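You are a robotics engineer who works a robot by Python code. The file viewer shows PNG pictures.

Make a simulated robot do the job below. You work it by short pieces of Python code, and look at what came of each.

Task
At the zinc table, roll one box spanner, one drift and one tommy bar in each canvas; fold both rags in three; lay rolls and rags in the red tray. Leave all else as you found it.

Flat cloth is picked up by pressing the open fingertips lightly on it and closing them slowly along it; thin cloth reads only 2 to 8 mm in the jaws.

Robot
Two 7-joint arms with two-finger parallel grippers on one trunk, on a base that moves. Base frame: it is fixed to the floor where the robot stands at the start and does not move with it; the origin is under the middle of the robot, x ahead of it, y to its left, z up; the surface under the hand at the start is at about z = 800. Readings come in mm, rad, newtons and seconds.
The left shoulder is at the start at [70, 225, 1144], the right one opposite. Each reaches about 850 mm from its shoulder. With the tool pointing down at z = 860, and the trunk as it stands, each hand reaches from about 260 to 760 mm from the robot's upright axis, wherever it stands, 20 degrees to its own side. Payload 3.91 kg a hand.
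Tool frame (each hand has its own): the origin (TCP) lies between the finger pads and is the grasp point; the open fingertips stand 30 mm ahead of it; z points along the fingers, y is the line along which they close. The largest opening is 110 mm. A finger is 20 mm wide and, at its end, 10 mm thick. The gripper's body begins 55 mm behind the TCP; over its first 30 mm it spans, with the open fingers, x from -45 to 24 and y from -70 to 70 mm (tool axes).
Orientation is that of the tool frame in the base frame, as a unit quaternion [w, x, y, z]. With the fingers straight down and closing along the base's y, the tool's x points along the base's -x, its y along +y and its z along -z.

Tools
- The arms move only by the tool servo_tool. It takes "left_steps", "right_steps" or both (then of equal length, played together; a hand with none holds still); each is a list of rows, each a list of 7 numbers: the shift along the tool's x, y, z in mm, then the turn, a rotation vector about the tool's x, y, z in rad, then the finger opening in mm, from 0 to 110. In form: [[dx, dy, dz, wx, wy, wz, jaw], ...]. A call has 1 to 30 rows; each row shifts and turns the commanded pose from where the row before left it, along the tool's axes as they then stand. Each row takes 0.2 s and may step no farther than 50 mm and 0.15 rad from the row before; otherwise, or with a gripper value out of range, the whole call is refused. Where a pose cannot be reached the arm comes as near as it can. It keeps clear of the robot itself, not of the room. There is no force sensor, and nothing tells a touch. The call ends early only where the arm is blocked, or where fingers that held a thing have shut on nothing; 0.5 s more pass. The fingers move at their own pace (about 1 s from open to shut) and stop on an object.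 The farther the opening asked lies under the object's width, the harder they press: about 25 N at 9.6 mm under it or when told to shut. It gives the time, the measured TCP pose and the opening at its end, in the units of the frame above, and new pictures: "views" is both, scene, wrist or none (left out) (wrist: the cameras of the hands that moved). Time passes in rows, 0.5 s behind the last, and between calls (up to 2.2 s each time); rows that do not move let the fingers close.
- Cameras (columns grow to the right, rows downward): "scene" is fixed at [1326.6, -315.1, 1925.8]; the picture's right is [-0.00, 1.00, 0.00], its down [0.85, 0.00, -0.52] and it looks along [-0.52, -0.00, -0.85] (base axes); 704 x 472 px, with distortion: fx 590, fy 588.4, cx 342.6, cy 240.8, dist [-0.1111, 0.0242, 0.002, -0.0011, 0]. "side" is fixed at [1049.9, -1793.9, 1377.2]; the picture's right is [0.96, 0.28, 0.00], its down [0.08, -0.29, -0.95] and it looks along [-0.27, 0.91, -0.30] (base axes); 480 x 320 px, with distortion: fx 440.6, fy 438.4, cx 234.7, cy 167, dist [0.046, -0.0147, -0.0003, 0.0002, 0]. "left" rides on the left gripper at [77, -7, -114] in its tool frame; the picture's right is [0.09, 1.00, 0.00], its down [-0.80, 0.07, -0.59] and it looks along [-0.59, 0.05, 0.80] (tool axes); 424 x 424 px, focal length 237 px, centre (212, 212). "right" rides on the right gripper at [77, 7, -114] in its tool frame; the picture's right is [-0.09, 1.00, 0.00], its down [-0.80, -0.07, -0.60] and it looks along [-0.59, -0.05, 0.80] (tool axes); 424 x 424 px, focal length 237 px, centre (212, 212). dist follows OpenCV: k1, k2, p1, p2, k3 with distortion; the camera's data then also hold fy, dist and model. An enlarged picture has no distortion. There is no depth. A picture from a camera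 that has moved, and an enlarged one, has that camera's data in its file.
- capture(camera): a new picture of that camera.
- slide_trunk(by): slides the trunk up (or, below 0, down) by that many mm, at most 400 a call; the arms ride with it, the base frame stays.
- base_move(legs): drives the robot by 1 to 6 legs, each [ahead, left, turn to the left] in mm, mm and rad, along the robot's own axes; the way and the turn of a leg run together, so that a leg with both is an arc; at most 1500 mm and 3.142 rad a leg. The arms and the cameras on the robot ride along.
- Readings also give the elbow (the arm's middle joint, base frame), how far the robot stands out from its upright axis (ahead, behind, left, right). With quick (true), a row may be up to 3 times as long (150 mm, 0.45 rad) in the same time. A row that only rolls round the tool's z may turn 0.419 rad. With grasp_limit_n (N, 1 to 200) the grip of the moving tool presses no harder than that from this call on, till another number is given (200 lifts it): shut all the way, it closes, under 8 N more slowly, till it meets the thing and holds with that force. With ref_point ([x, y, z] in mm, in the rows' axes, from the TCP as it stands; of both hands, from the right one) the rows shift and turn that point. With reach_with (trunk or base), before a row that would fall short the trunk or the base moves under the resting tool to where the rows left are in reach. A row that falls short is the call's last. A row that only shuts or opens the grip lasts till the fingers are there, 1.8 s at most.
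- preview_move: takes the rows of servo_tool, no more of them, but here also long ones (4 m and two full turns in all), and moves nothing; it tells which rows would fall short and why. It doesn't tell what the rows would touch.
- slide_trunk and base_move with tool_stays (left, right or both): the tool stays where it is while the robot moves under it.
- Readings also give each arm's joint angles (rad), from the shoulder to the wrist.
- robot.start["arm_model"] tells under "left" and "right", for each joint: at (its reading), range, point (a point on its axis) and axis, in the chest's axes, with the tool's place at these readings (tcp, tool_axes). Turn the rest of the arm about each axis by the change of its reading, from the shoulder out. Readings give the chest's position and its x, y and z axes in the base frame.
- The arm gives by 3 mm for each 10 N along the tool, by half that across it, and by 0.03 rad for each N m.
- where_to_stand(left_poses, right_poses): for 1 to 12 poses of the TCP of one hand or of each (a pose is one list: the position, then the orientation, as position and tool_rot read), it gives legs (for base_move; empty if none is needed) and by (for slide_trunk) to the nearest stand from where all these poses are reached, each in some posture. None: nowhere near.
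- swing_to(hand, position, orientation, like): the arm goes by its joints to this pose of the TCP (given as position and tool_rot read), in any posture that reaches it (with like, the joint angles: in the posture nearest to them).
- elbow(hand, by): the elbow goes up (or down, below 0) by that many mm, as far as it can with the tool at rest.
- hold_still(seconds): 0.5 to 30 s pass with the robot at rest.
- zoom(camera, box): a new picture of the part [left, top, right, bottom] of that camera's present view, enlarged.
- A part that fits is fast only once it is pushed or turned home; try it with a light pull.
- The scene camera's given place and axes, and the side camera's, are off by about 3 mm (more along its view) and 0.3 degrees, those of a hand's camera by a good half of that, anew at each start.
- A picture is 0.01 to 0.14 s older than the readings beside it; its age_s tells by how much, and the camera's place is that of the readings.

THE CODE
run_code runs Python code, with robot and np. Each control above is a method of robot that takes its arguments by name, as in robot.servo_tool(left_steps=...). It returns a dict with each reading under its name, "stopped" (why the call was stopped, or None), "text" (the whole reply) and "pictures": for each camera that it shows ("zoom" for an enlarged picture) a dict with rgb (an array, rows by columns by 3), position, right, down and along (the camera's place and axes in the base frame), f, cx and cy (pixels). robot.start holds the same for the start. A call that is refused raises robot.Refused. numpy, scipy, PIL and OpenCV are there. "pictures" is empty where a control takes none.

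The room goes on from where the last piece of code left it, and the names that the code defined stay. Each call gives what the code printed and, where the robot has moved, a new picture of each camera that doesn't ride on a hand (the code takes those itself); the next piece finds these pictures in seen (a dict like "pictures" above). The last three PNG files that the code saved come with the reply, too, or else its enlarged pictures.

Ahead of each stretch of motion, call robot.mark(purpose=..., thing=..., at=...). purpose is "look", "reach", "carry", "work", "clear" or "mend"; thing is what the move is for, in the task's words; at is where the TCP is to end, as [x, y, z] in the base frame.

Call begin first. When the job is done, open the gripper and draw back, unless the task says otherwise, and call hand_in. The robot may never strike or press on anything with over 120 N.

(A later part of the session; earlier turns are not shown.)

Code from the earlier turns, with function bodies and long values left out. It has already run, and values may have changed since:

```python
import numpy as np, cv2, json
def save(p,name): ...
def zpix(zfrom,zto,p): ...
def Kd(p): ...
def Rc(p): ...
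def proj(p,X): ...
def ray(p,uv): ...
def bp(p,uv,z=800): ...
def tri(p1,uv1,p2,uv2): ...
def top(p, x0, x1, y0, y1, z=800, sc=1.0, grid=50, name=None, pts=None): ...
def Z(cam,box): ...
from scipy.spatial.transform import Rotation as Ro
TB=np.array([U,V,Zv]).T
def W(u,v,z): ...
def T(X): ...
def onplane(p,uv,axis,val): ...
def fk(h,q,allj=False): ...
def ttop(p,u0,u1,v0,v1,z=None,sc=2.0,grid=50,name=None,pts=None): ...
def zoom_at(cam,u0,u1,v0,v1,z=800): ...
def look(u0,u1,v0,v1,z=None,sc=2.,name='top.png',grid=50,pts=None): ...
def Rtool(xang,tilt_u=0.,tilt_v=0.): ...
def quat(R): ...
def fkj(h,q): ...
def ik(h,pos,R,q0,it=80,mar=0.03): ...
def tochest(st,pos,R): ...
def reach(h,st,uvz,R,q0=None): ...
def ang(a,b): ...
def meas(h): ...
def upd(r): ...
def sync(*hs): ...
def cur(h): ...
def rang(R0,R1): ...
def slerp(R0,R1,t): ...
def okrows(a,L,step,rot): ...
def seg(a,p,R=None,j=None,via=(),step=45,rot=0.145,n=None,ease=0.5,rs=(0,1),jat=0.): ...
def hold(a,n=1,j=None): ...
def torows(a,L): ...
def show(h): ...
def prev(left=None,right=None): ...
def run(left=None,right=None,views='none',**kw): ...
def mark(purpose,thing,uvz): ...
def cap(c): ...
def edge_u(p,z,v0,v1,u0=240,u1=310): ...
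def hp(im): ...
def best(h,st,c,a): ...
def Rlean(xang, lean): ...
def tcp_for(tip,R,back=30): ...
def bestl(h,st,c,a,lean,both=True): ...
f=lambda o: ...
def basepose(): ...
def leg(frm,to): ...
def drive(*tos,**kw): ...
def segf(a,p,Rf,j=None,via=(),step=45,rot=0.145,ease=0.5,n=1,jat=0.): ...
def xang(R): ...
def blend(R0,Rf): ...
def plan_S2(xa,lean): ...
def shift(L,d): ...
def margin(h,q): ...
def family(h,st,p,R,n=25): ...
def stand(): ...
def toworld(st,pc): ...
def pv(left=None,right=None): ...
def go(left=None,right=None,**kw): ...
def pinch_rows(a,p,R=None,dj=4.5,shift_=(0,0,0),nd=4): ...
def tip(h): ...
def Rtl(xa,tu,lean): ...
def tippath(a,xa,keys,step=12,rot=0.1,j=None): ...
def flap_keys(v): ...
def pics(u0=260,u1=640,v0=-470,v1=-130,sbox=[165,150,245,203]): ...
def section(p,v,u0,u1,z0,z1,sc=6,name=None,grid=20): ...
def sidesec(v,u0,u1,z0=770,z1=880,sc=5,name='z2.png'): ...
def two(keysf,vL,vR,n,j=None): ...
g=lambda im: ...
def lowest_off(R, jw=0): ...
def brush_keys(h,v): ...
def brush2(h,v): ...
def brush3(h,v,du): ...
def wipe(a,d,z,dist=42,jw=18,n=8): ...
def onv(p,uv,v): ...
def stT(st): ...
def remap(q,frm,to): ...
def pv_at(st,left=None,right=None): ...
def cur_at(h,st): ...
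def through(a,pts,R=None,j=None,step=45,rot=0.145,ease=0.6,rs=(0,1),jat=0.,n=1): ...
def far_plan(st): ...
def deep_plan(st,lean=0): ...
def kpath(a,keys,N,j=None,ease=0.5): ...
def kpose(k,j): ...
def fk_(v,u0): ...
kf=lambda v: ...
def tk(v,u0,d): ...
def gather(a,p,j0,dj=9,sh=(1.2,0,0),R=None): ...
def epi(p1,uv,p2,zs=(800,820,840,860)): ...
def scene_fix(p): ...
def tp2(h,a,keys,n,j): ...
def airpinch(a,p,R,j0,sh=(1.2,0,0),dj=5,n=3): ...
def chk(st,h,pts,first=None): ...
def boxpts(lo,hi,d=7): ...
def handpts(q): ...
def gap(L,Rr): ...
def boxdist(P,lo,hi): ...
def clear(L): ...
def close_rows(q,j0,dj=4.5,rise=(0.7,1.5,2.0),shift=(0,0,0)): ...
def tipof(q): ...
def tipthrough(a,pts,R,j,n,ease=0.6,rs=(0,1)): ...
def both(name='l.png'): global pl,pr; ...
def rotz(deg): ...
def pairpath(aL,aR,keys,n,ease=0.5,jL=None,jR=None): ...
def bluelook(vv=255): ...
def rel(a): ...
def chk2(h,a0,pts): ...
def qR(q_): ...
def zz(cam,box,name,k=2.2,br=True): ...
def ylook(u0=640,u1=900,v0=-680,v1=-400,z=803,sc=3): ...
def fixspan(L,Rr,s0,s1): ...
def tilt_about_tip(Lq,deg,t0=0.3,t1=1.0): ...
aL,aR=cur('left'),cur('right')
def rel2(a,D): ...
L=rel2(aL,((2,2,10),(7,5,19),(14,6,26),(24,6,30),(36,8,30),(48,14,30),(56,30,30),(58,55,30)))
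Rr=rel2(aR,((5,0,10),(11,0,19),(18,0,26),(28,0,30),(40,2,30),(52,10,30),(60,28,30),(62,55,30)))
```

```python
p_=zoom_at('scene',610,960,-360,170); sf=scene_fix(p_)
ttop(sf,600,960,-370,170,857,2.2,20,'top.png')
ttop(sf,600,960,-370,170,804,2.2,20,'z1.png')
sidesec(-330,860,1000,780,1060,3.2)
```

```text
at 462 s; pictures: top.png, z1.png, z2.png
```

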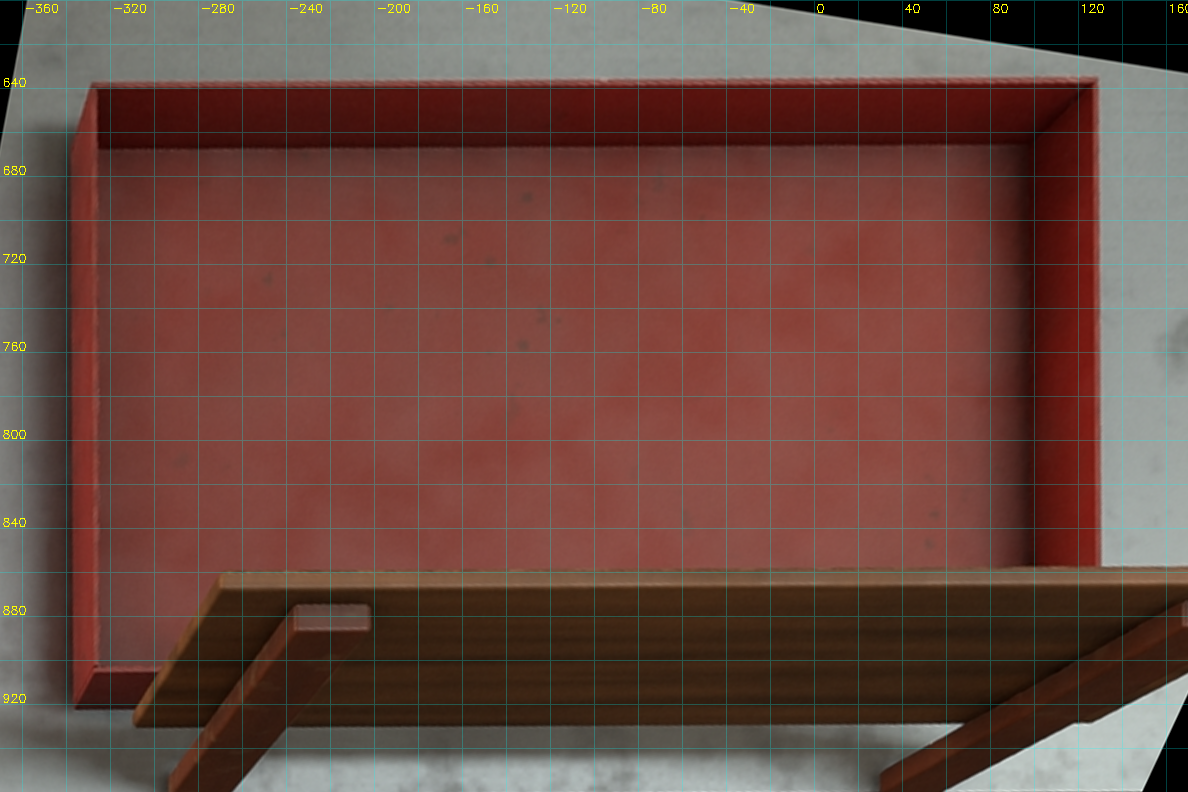

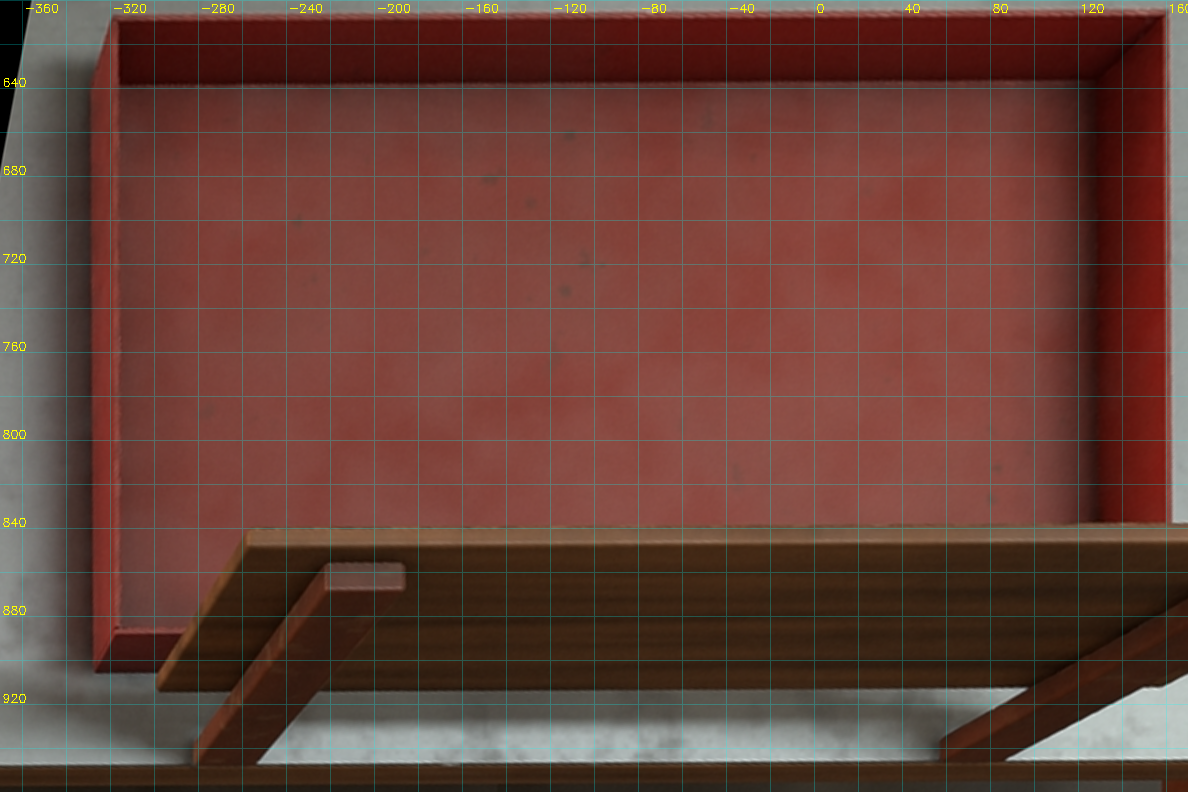

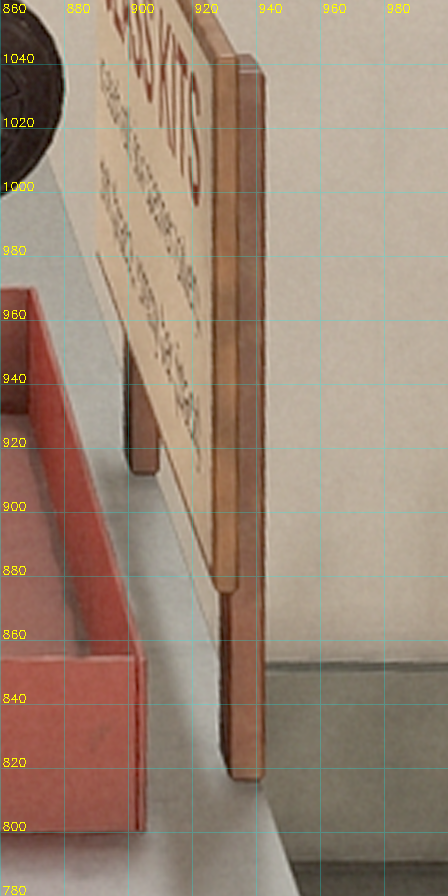

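```python
OBS={'sign':((925,-322,800),(990,120,1040)),'near':((635,-330,800),(639,131,857)),'far':((902,-330,800),(906,131,857)),'lw':((635,127,800),(906,131,857)),'rw':((635,-330,800),(906,-326,857))}
aL,aR=cur('left'),cur('right'); RV=Rtool(-90)
L=seg(aL,(650,-477,855),RV,62,via=[(680,-475,895)],step=25,n=6); Rr=seg(aR,(649,-650,855),RV,62,via=[(665,-655,897)],step=25,n=6)
L+=seg(L[-1],(650,-477,831.2),step=14,n=4,ease=0.9); Rr+=seg(Rr[-1],(649,-650,831.2),step=14,n=4,ease=0.9)
L+=hold(L[-1],1); Rr+=hold(Rr[-1],1)
js=[57.5,53,48.5,44,39.5,35,30.5,26]
L+=[(L[-1][0],RV,j) for j in js]; Rr+=[(Rr[-1][0],RV,j) for j in js]
print(len(L),len(Rr),min(gap(L,Rr)))
mark('reach','yellow rag',L[-1][0])
go(L,Rr)
sidesec(-685,580,720,780,890,7)
both()
```

```text
19 19 23
left uvz [ 650.4 -478.3  833.2] err [ 0.4 -1.3  2. ] rerr 0.007 w 26.4 q [ 1.72  0.22 -2.15  1.74 -1.01  0.06 -1.4 ]
right uvz [ 649.1 -651.   833.1] err [ 0.1 -1.   1.9] rerr 0.006 w 26.3 q [ 1.76  0.44 -2.24  1.72 -0.96  0.09  0.99]
at 467 s; pictures: scene, side, z2.png, l.png
```

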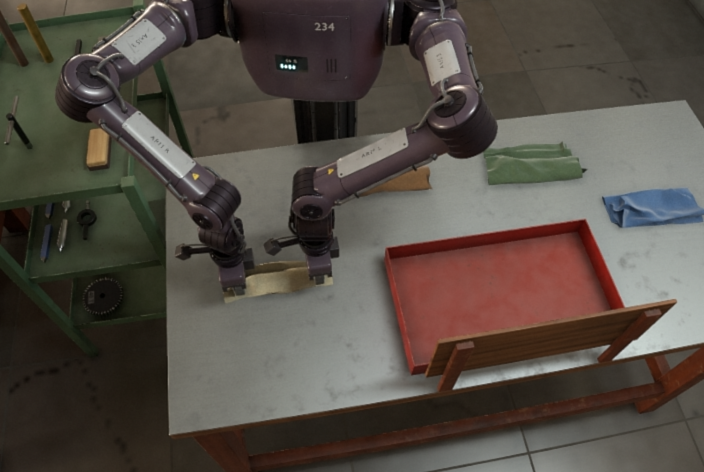

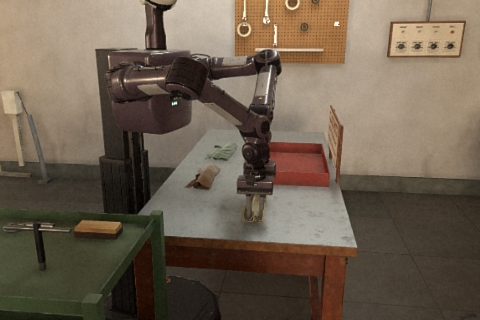

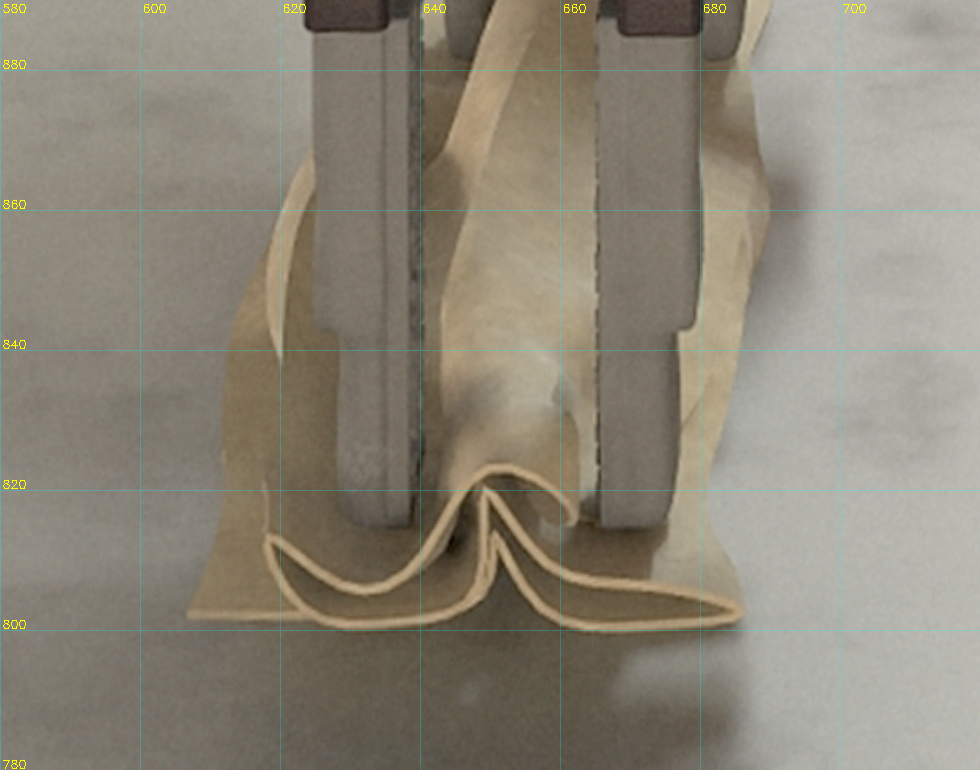

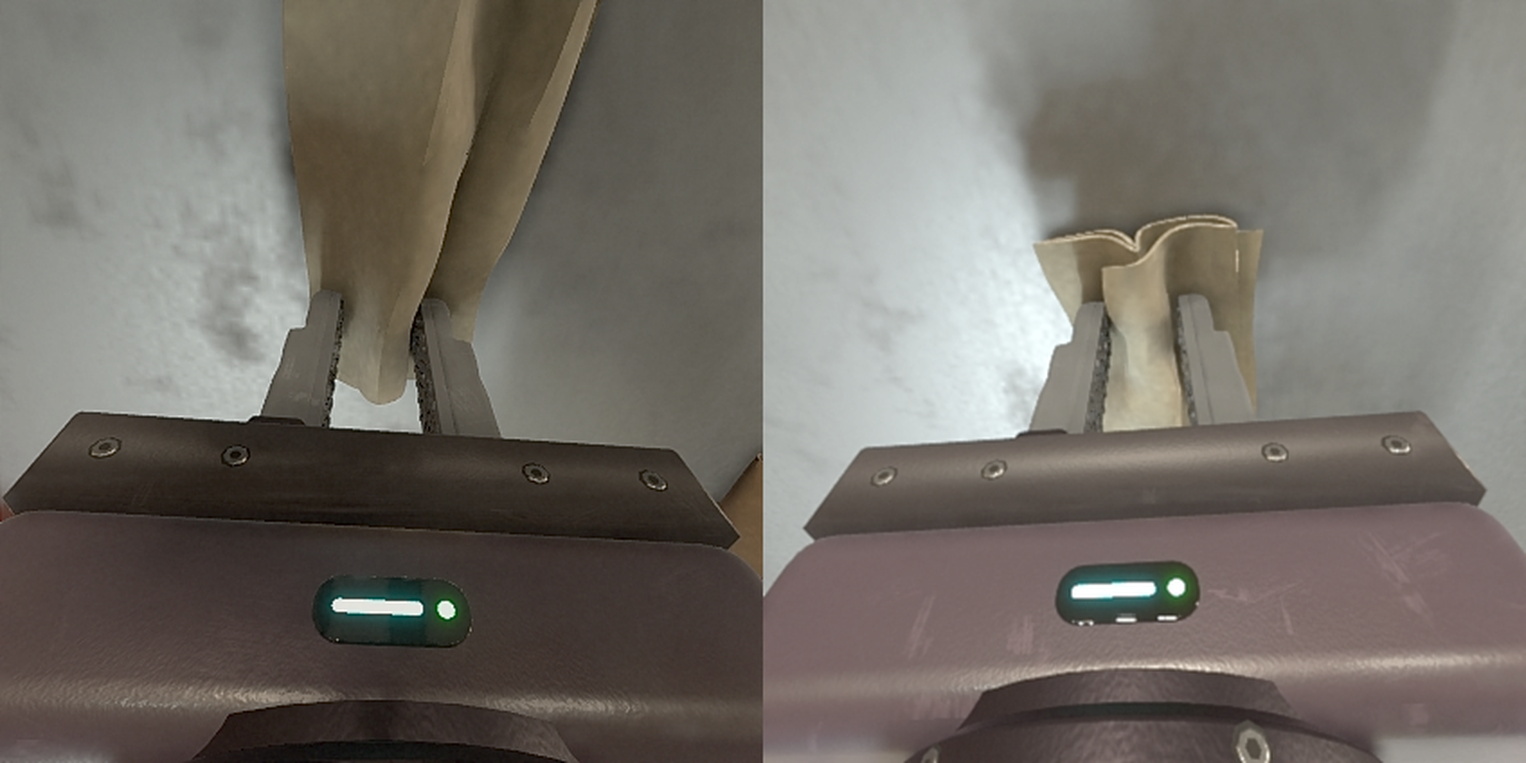

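```python
aL,aR=cur('left'),cur('right')
seq=((21.5,0),(17,0),(12.5,0.3),(8,1.0),(3.5,1.8),(3.5,2.0))
L=[(aL[0]+[0,0,dz],RV,j) for j,dz in seq]; Rr=[(aR[0]+[0,0,dz],RV,j) for j,dz in seq]
go(L,Rr)
sidesec(-685,580,720,780,890,7)
both()
```

```text
left uvz [ 650.1 -478.   833.7] err [ 0.1 -1.   0.5] rerr 0.003 w 6.2 q [ 1.72  0.23 -2.15  1.74 -1.01  0.05 -1.4 ]
right uvz [ 648.5 -650.8  833.2] err [-0.5 -0.8  0. ] rerr 0.006 w 8.3 q [ 1.77  0.44 -2.24  1.72 -0.97  0.08  0.99]
at 470 s; pictures: scene, side, z2.png, l.png
```

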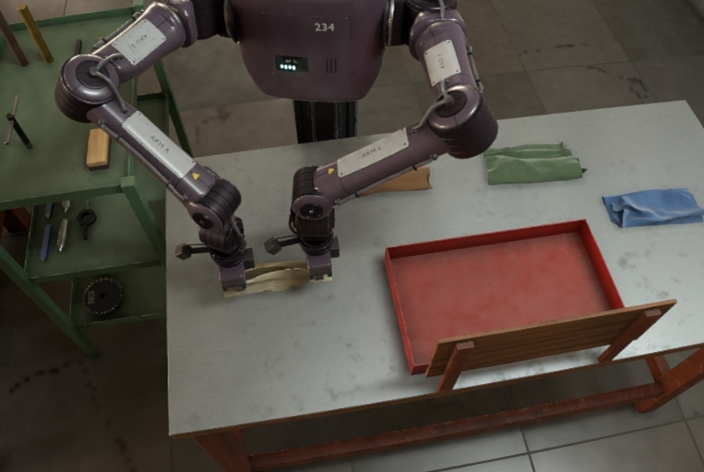

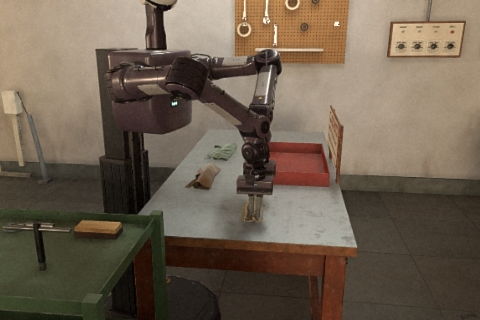

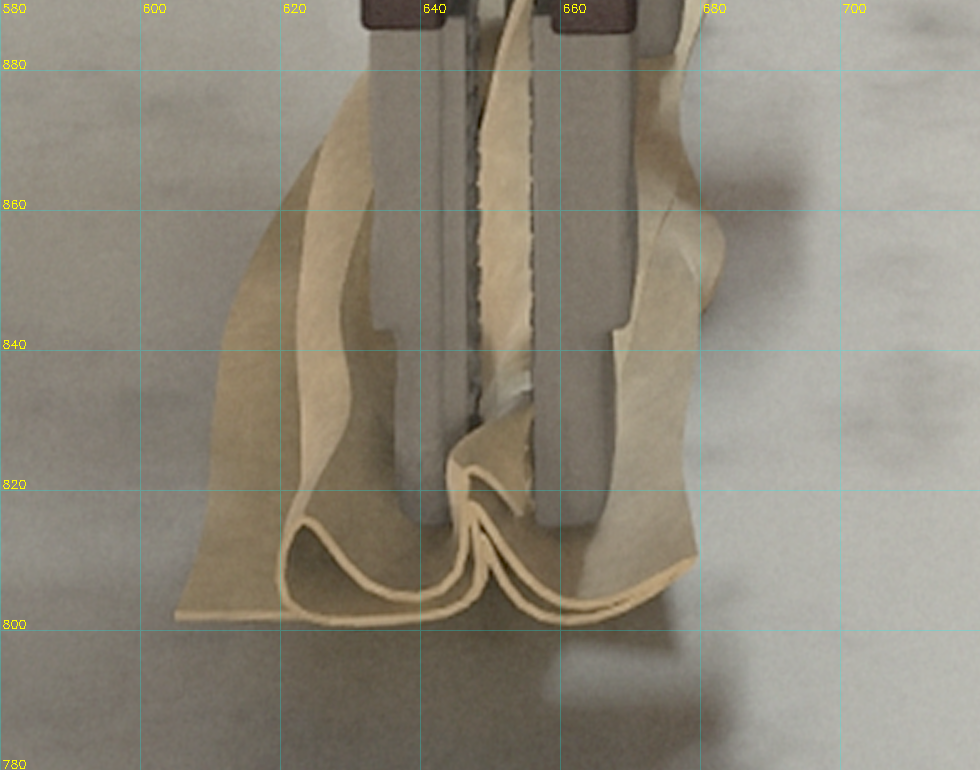

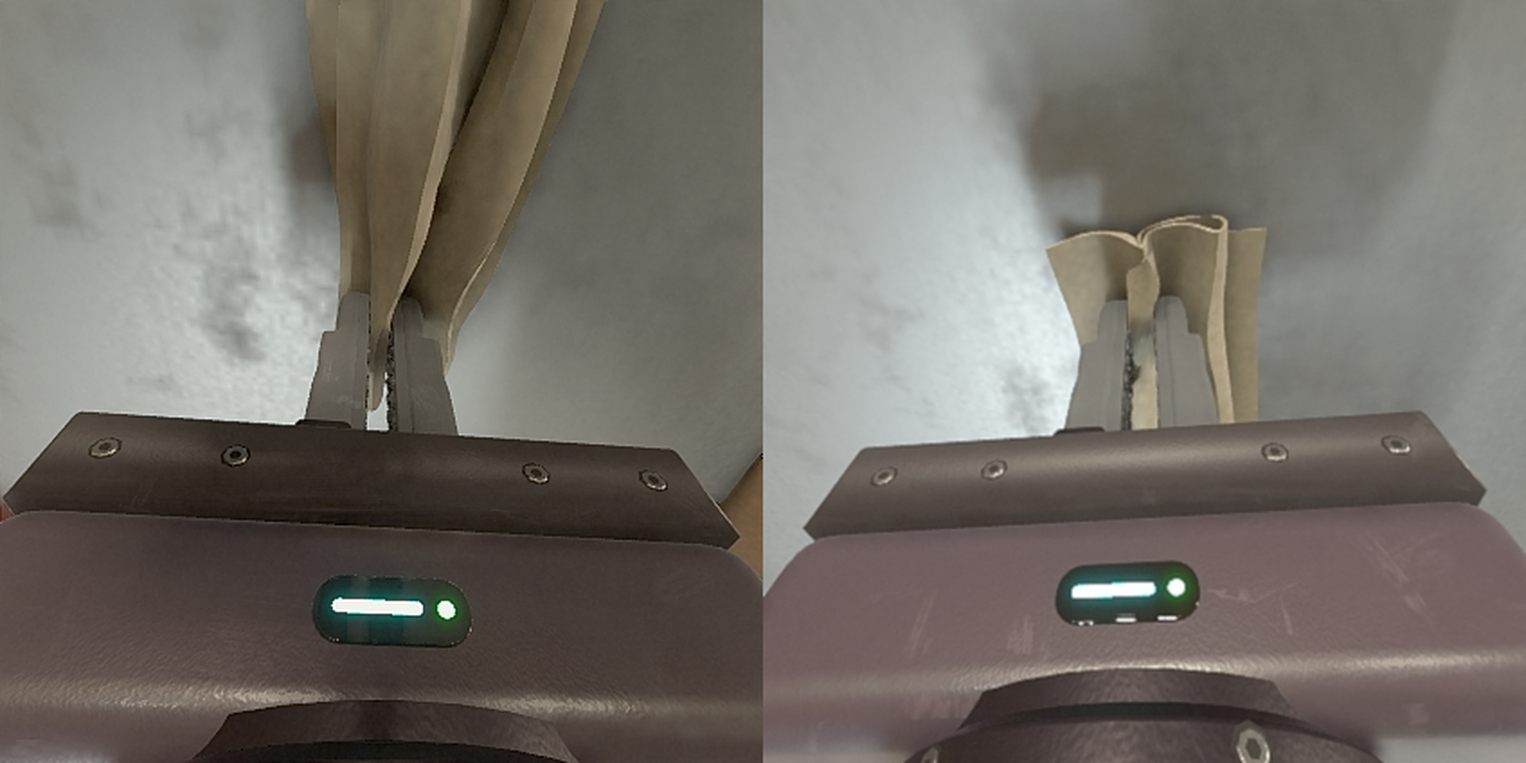

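```python
aL,aR=cur('left'),cur('right'); s0=stand(); stT_=(240,-100,0,s0[3])
mid=remap((np.array([770,-100,905.]),RV,0),stT_,s0)[0]; print(mid.round(), s0)
L,Rr=pairpath(aL,aR,[(650,-564,825,0,173),(665,-563,870,-3,173),(710,-556,900,-9,173),(mid[0],mid[1],905,s0[2],173)],12)
print(okrows(aL,L,45,0.145),clear(L))
sw=[tuple(np.array(s0)*(1-t)+np.array(stT_)*t) for t in np.linspace(0,1,12)]
print(clear([remap(L[-1],s0,s) for s in sw]),clear([remap(Rr[-1],s0,s) for s in sw]))
mark('carry','yellow rag',(835,-14,836))
go(L,Rr)
sidesec(-640,640,820,800,960,5)
both()
```

```text
[ 745. -548.  905.] (np.float64(233.1), np.float64(-412.4), np.float64(-14.84), np.float64(72.09999999999991))
True {'sign': 140, 'near': 109, 'far': 180, 'lw': 546, 'rw': 109}
{'sign': 75, 'near': 126, 'far': 122, 'lw': 139, 'rw': 47} {'sign': 85, 'near': 114, 'far': 127, 'lw': 299, 'rw': 48}
left uvz [ 768.  -464.9  934.8] err [-0.1 -0.2 -0.2] rerr 0.005 w 6.2 q [ 1.94  0.26 -2.18  1.49 -1.08  0.39 -1.92]
right uvz [ 722.2 -632.9  934.8] err [-0.6 -1.2 -0.2] rerr 0.008 w 8.1 q [ 1.89  0.32 -2.1   1.5  -1.16  0.33  1.17]
at 473 s; pictures: scene, side, z2.png, l.png
```

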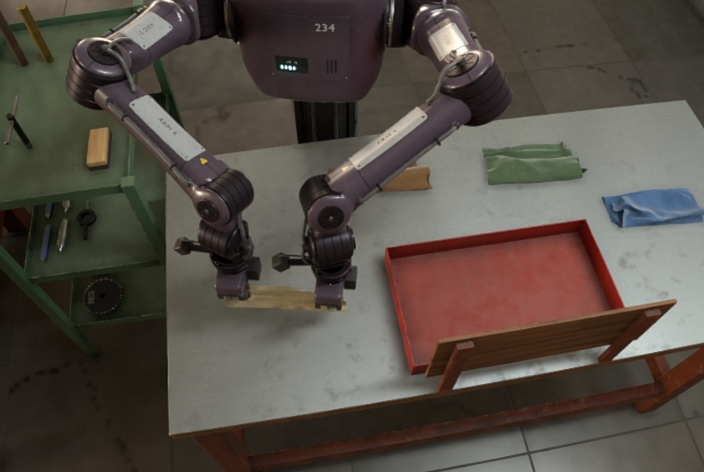

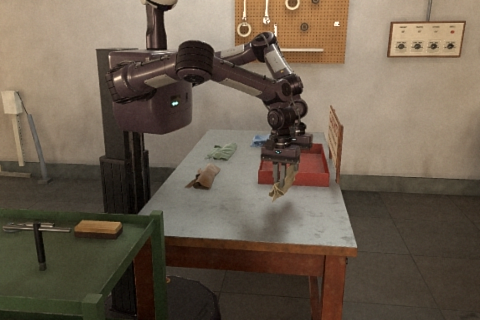

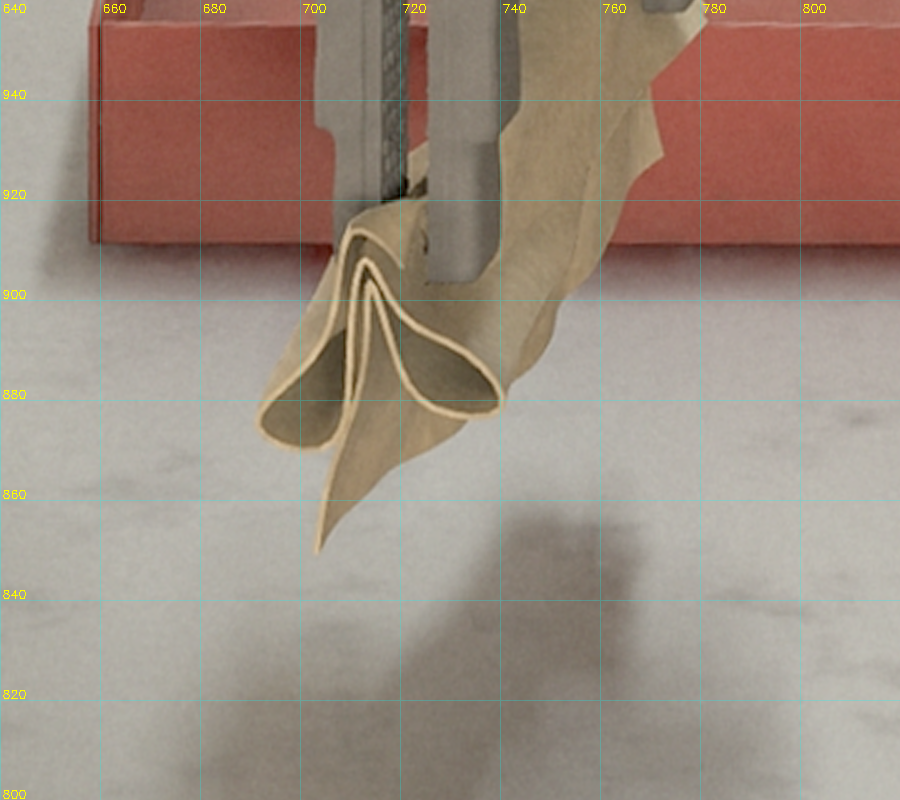

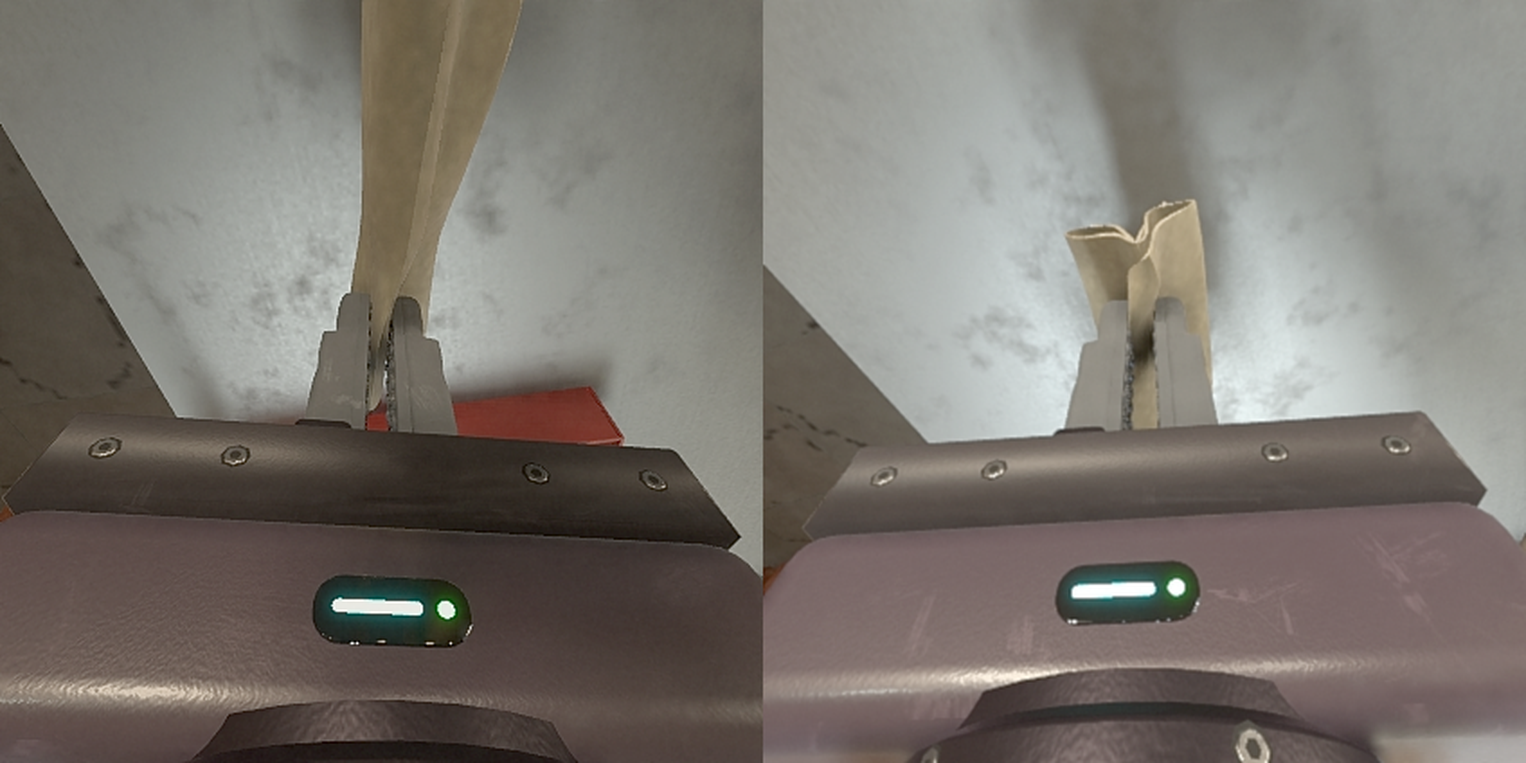

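```python
drive((238,-100,0))
both()
sidesec(-215,660,920,800,960,4)
```

```text
base (np.float64(237.3), np.float64(-99.4), np.float64(0.52)) None
left uvz [768.4 -10.8 935. ] err [0. 0. 0.] rerr 0.000 w 6.1 q [ 1.94  0.25 -2.18  1.49 -1.08  0.39 -1.92]
right uvz [ 767.2 -184.9  934.9] err [0. 0. 0.] rerr 0.000 w 8.1 q [ 1.89  0.32 -2.1   1.5  -1.16  0.33  1.17]
at 475 s; pictures: scene, side, l.png, z2.png
```

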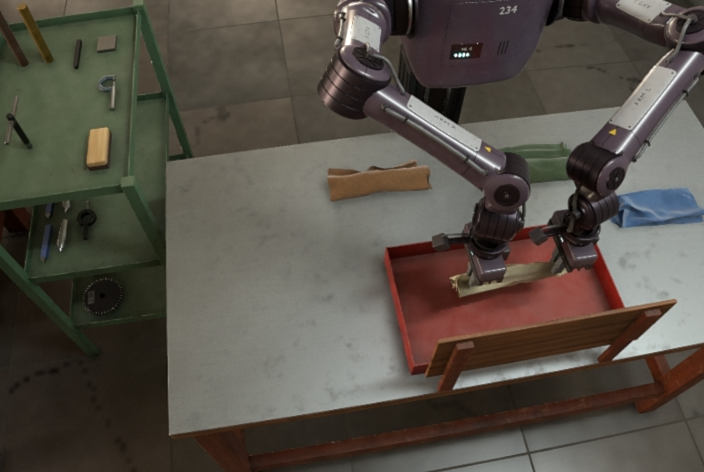

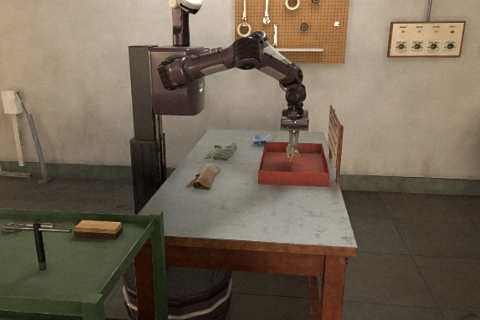

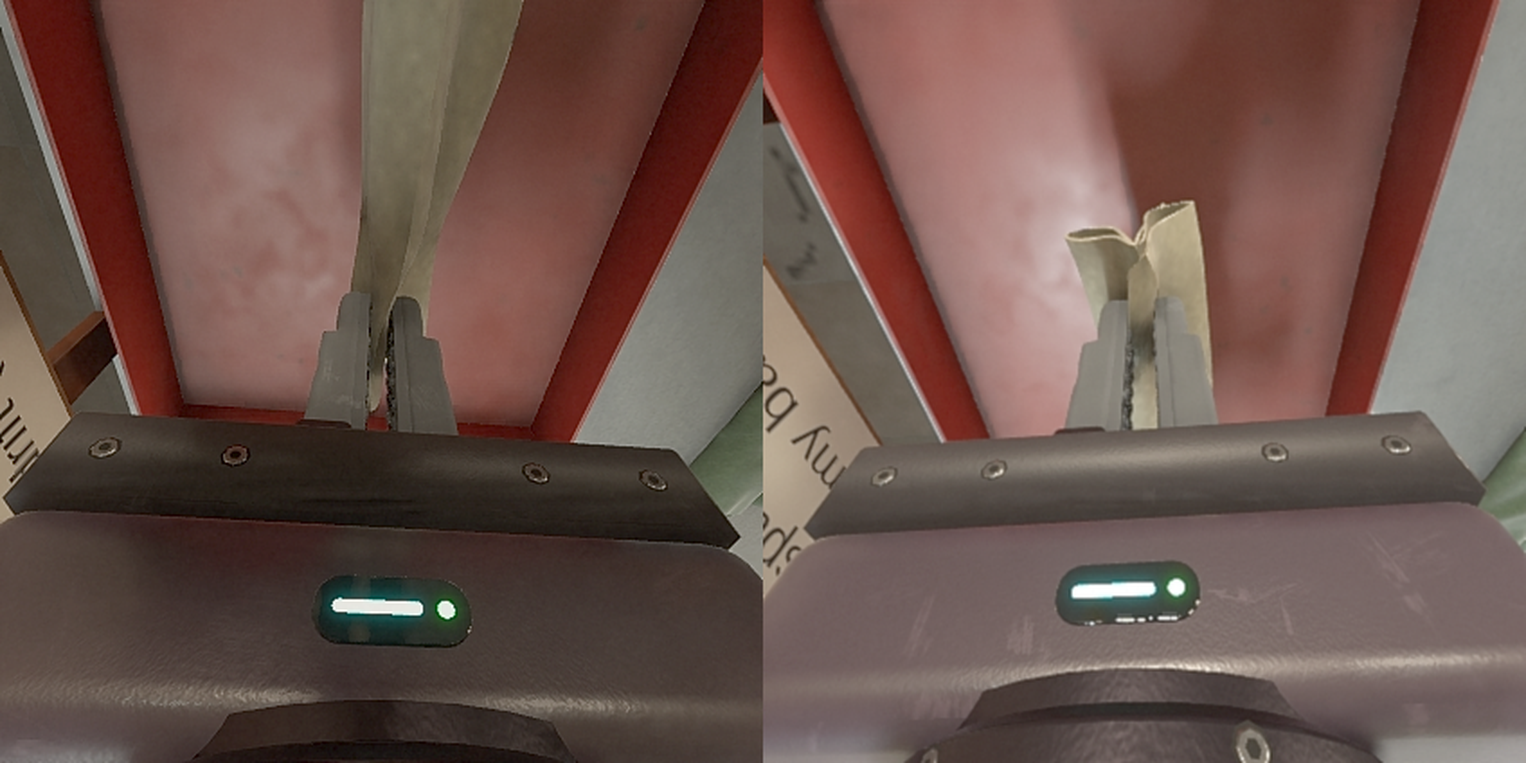

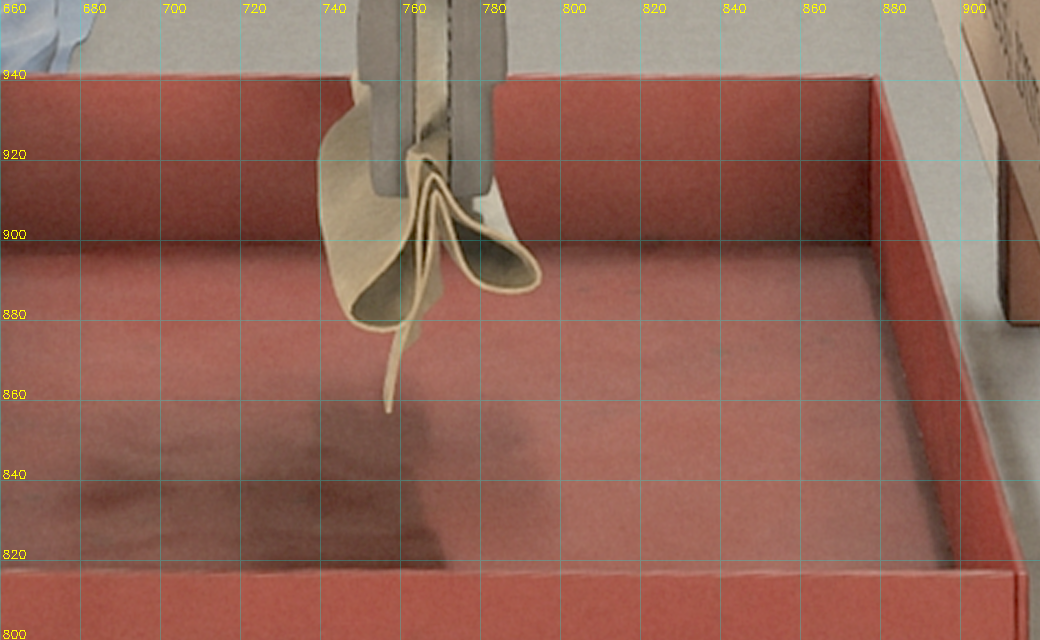

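```python
aL,aR=cur('left'),cur('right')
L,Rr=pairpath(aL,aR,[(782,-97,860,0,173),(810,-97,837,0,173),(830,-97,822,0,173),(835,-97,812,0,173),(835,-97,805,0,173)],13,ease=0.7)
print(clear(L),clear(Rr))
go(L,Rr)
both()
sidesec(-215,740,920,800,900,6)
```

```text
{'sign': 19, 'near': 113, 'far': 33, 'lw': 97, 'rw': 222} {'sign': 20, 'near': 112, 'far': 32, 'lw': 267, 'rw': 81}
left uvz [836.  -12.  837.4] err [ 0.4 -1.5  2.4] rerr 0.004 w 6.1 q [ 1.62  0.06 -2.22  0.94 -1.05  0.4  -2.17]
right uvz [ 834.9 -184.   837.4] err [ 0.4 -0.3  2.5] rerr 0.003 w 8.1 q [ 1.62  0.11 -2.18  0.97 -1.07  0.36  0.94]
at 478 s; pictures: scene, side, l.png, z2.png
```

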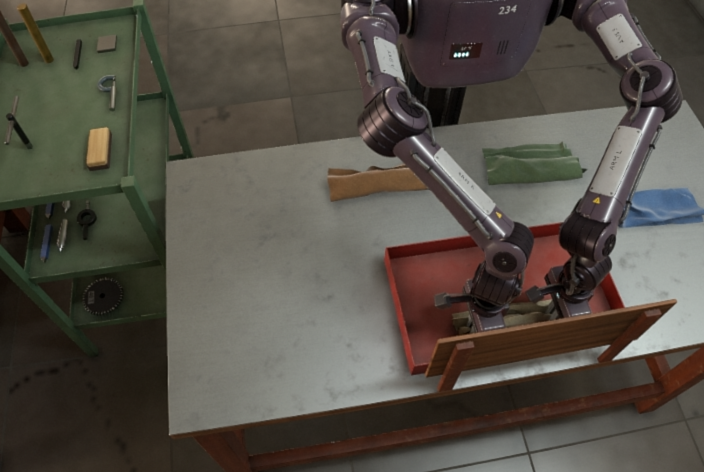

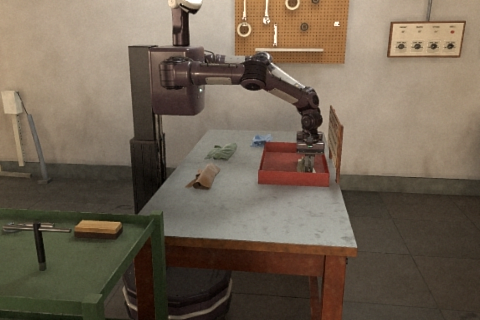

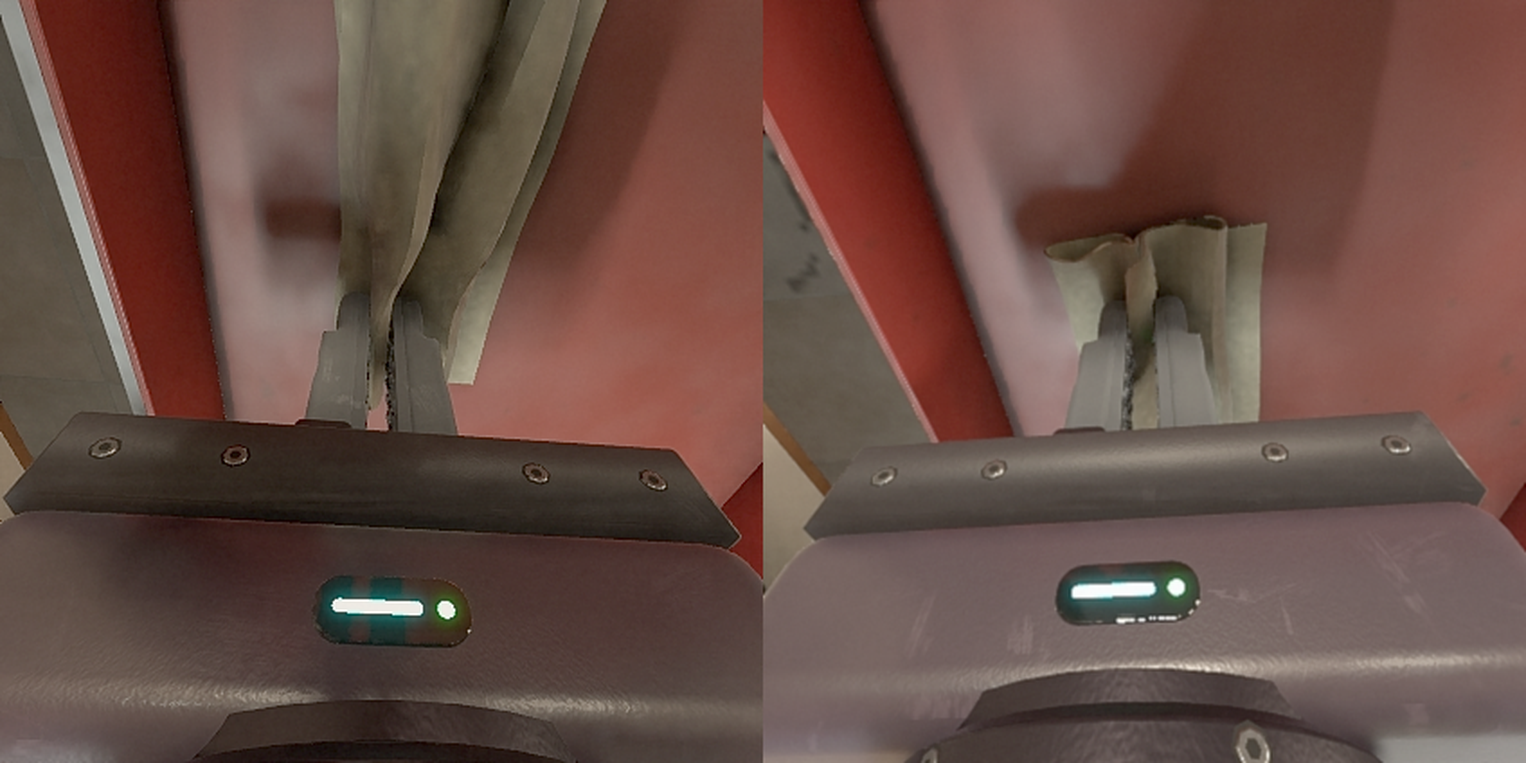

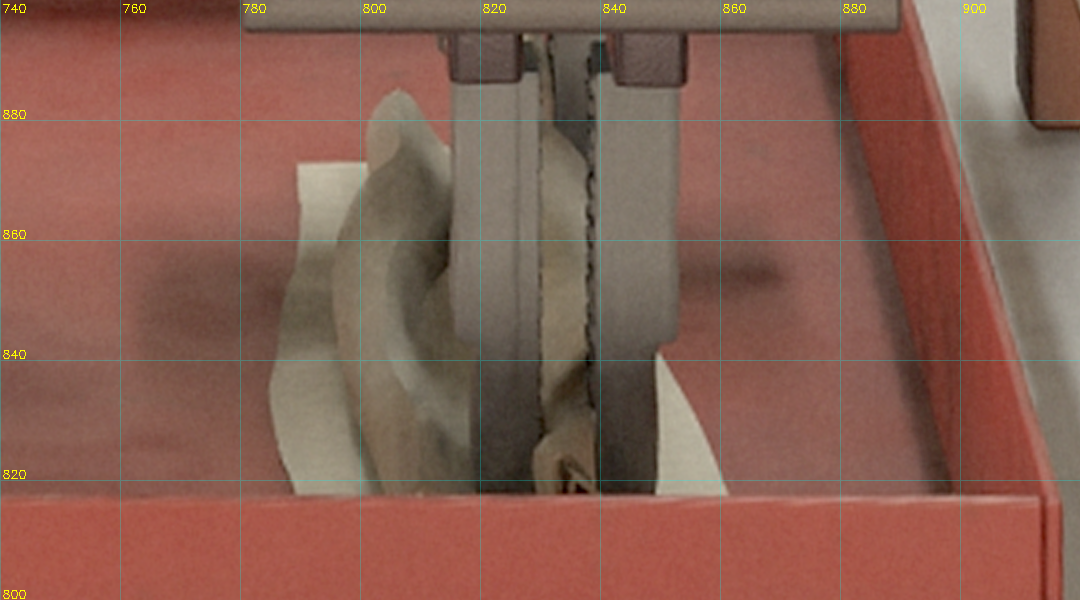

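```python
aL,aR=cur('left'),cur('right')
seq=[(j,0) for j in (12,17,22,27,32,37,42,47,52,56,60,63)]+[(63,0),(63,6),(63,20),(63,45),(63,70)]
L=[(aL[0]+[0,0,dz],aL[1],float(j)) for j,dz in seq]; Rr=[(aR[0]+[0,0,dz],aR[1],float(j)) for j,dz in seq]
mark('clear','yellow rag',L[-1][0])
go(L,Rr)
both()
sidesec(-215,740,920,800,900,6)
ysc=ylook(700,920,-260,60,810,2.6)
```

```text
left uvz [835.2 -11.9 905.4] err [-0.4 -1.4  0.4] rerr 0.004 w 62.7 q [ 1.77  0.11 -2.17  1.06 -1.14  0.44 -2.15]
right uvz [ 833.3 -184.7  904.8] err [-1.1 -1.1 -0.1] rerr 0.006 w 62.7 q [ 1.74  0.17 -2.11  1.08 -1.18  0.39  0.95]
at 483 s; pictures: scene, side, l.png, z2.png, top.png
```

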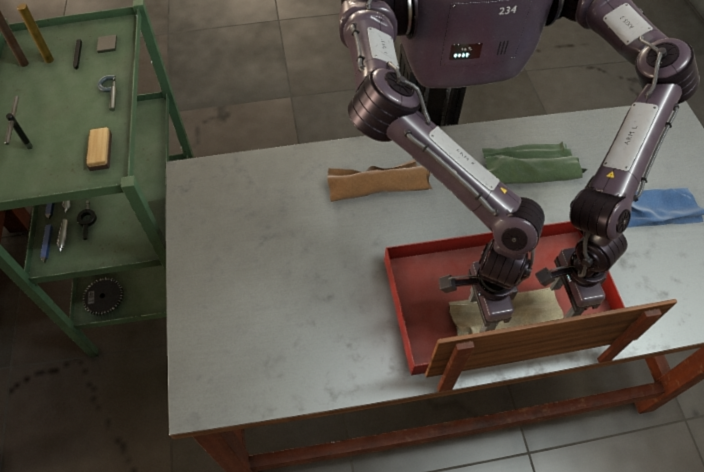

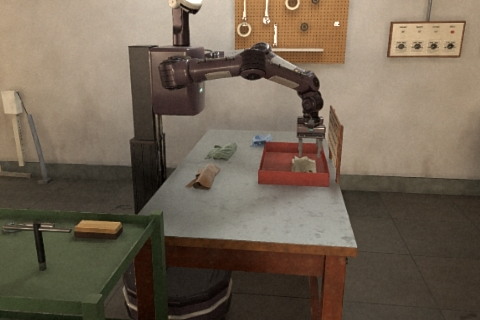

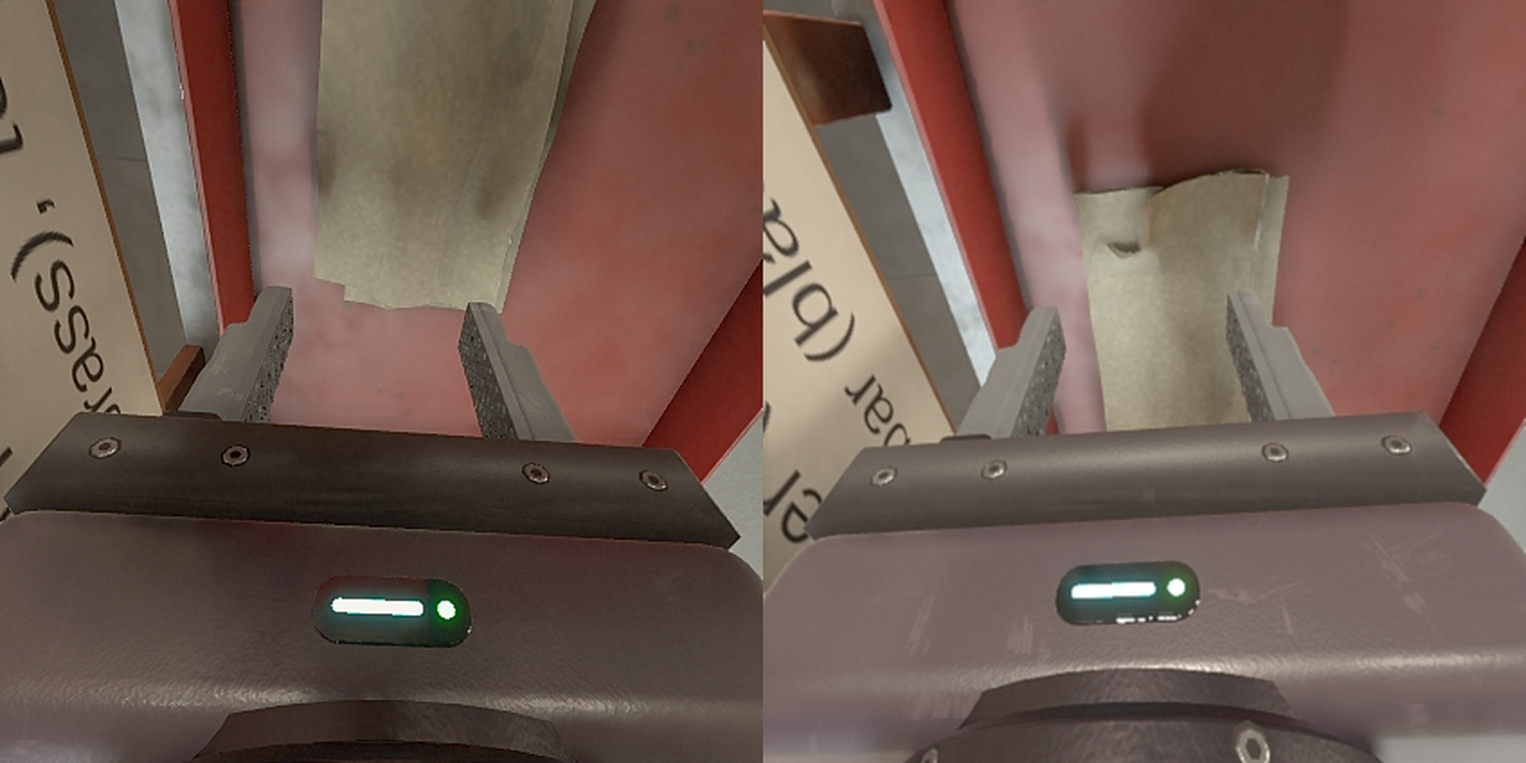

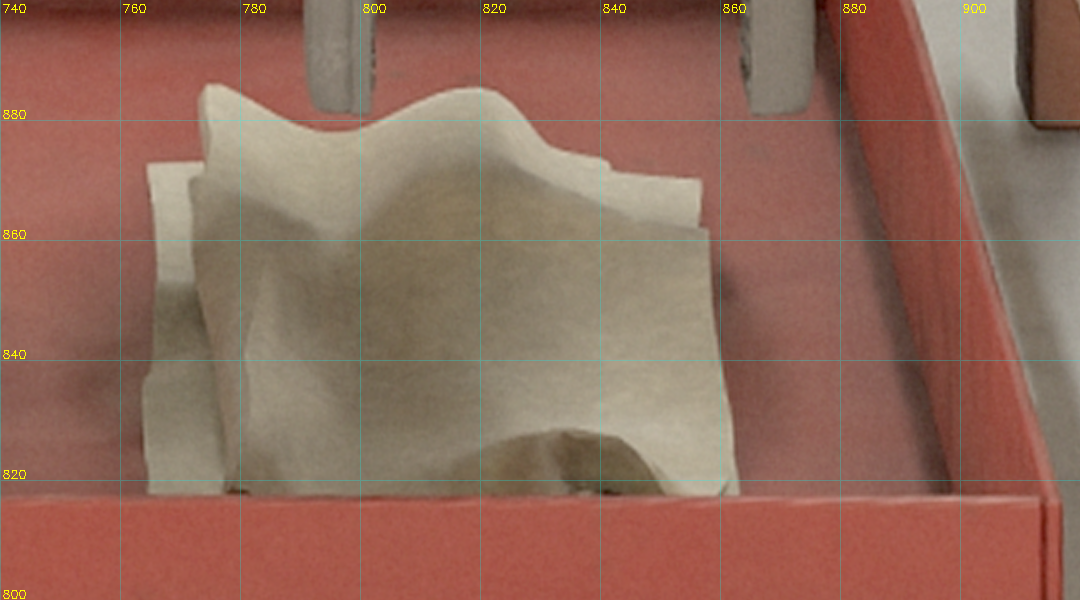

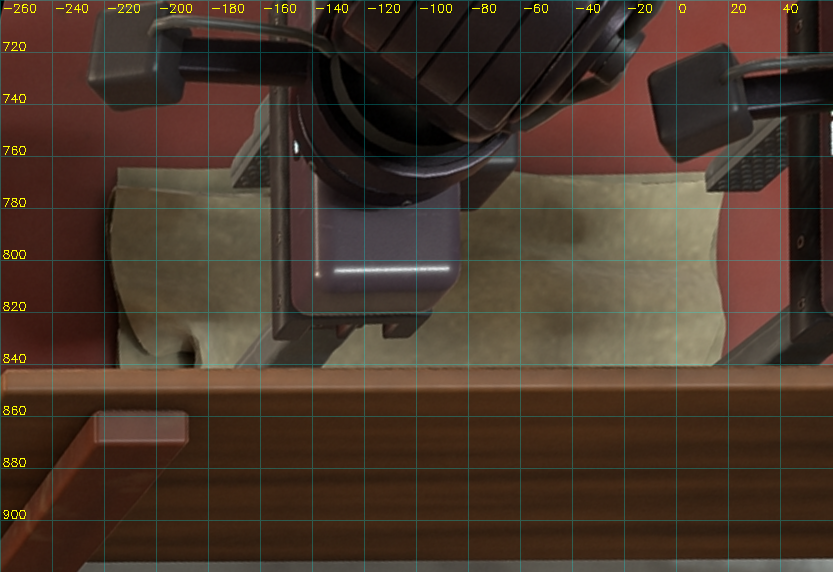

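```python
ysc=ylook(340,520,-460,-140,812,3.4)
sidesec(-428,350,510,785,860,7)
z_=zz('scene',[320,150,440,215],'z1.png',1.8,True)
```

```text
at 483 s; pictures: top.png, z2.png, z1.png
```

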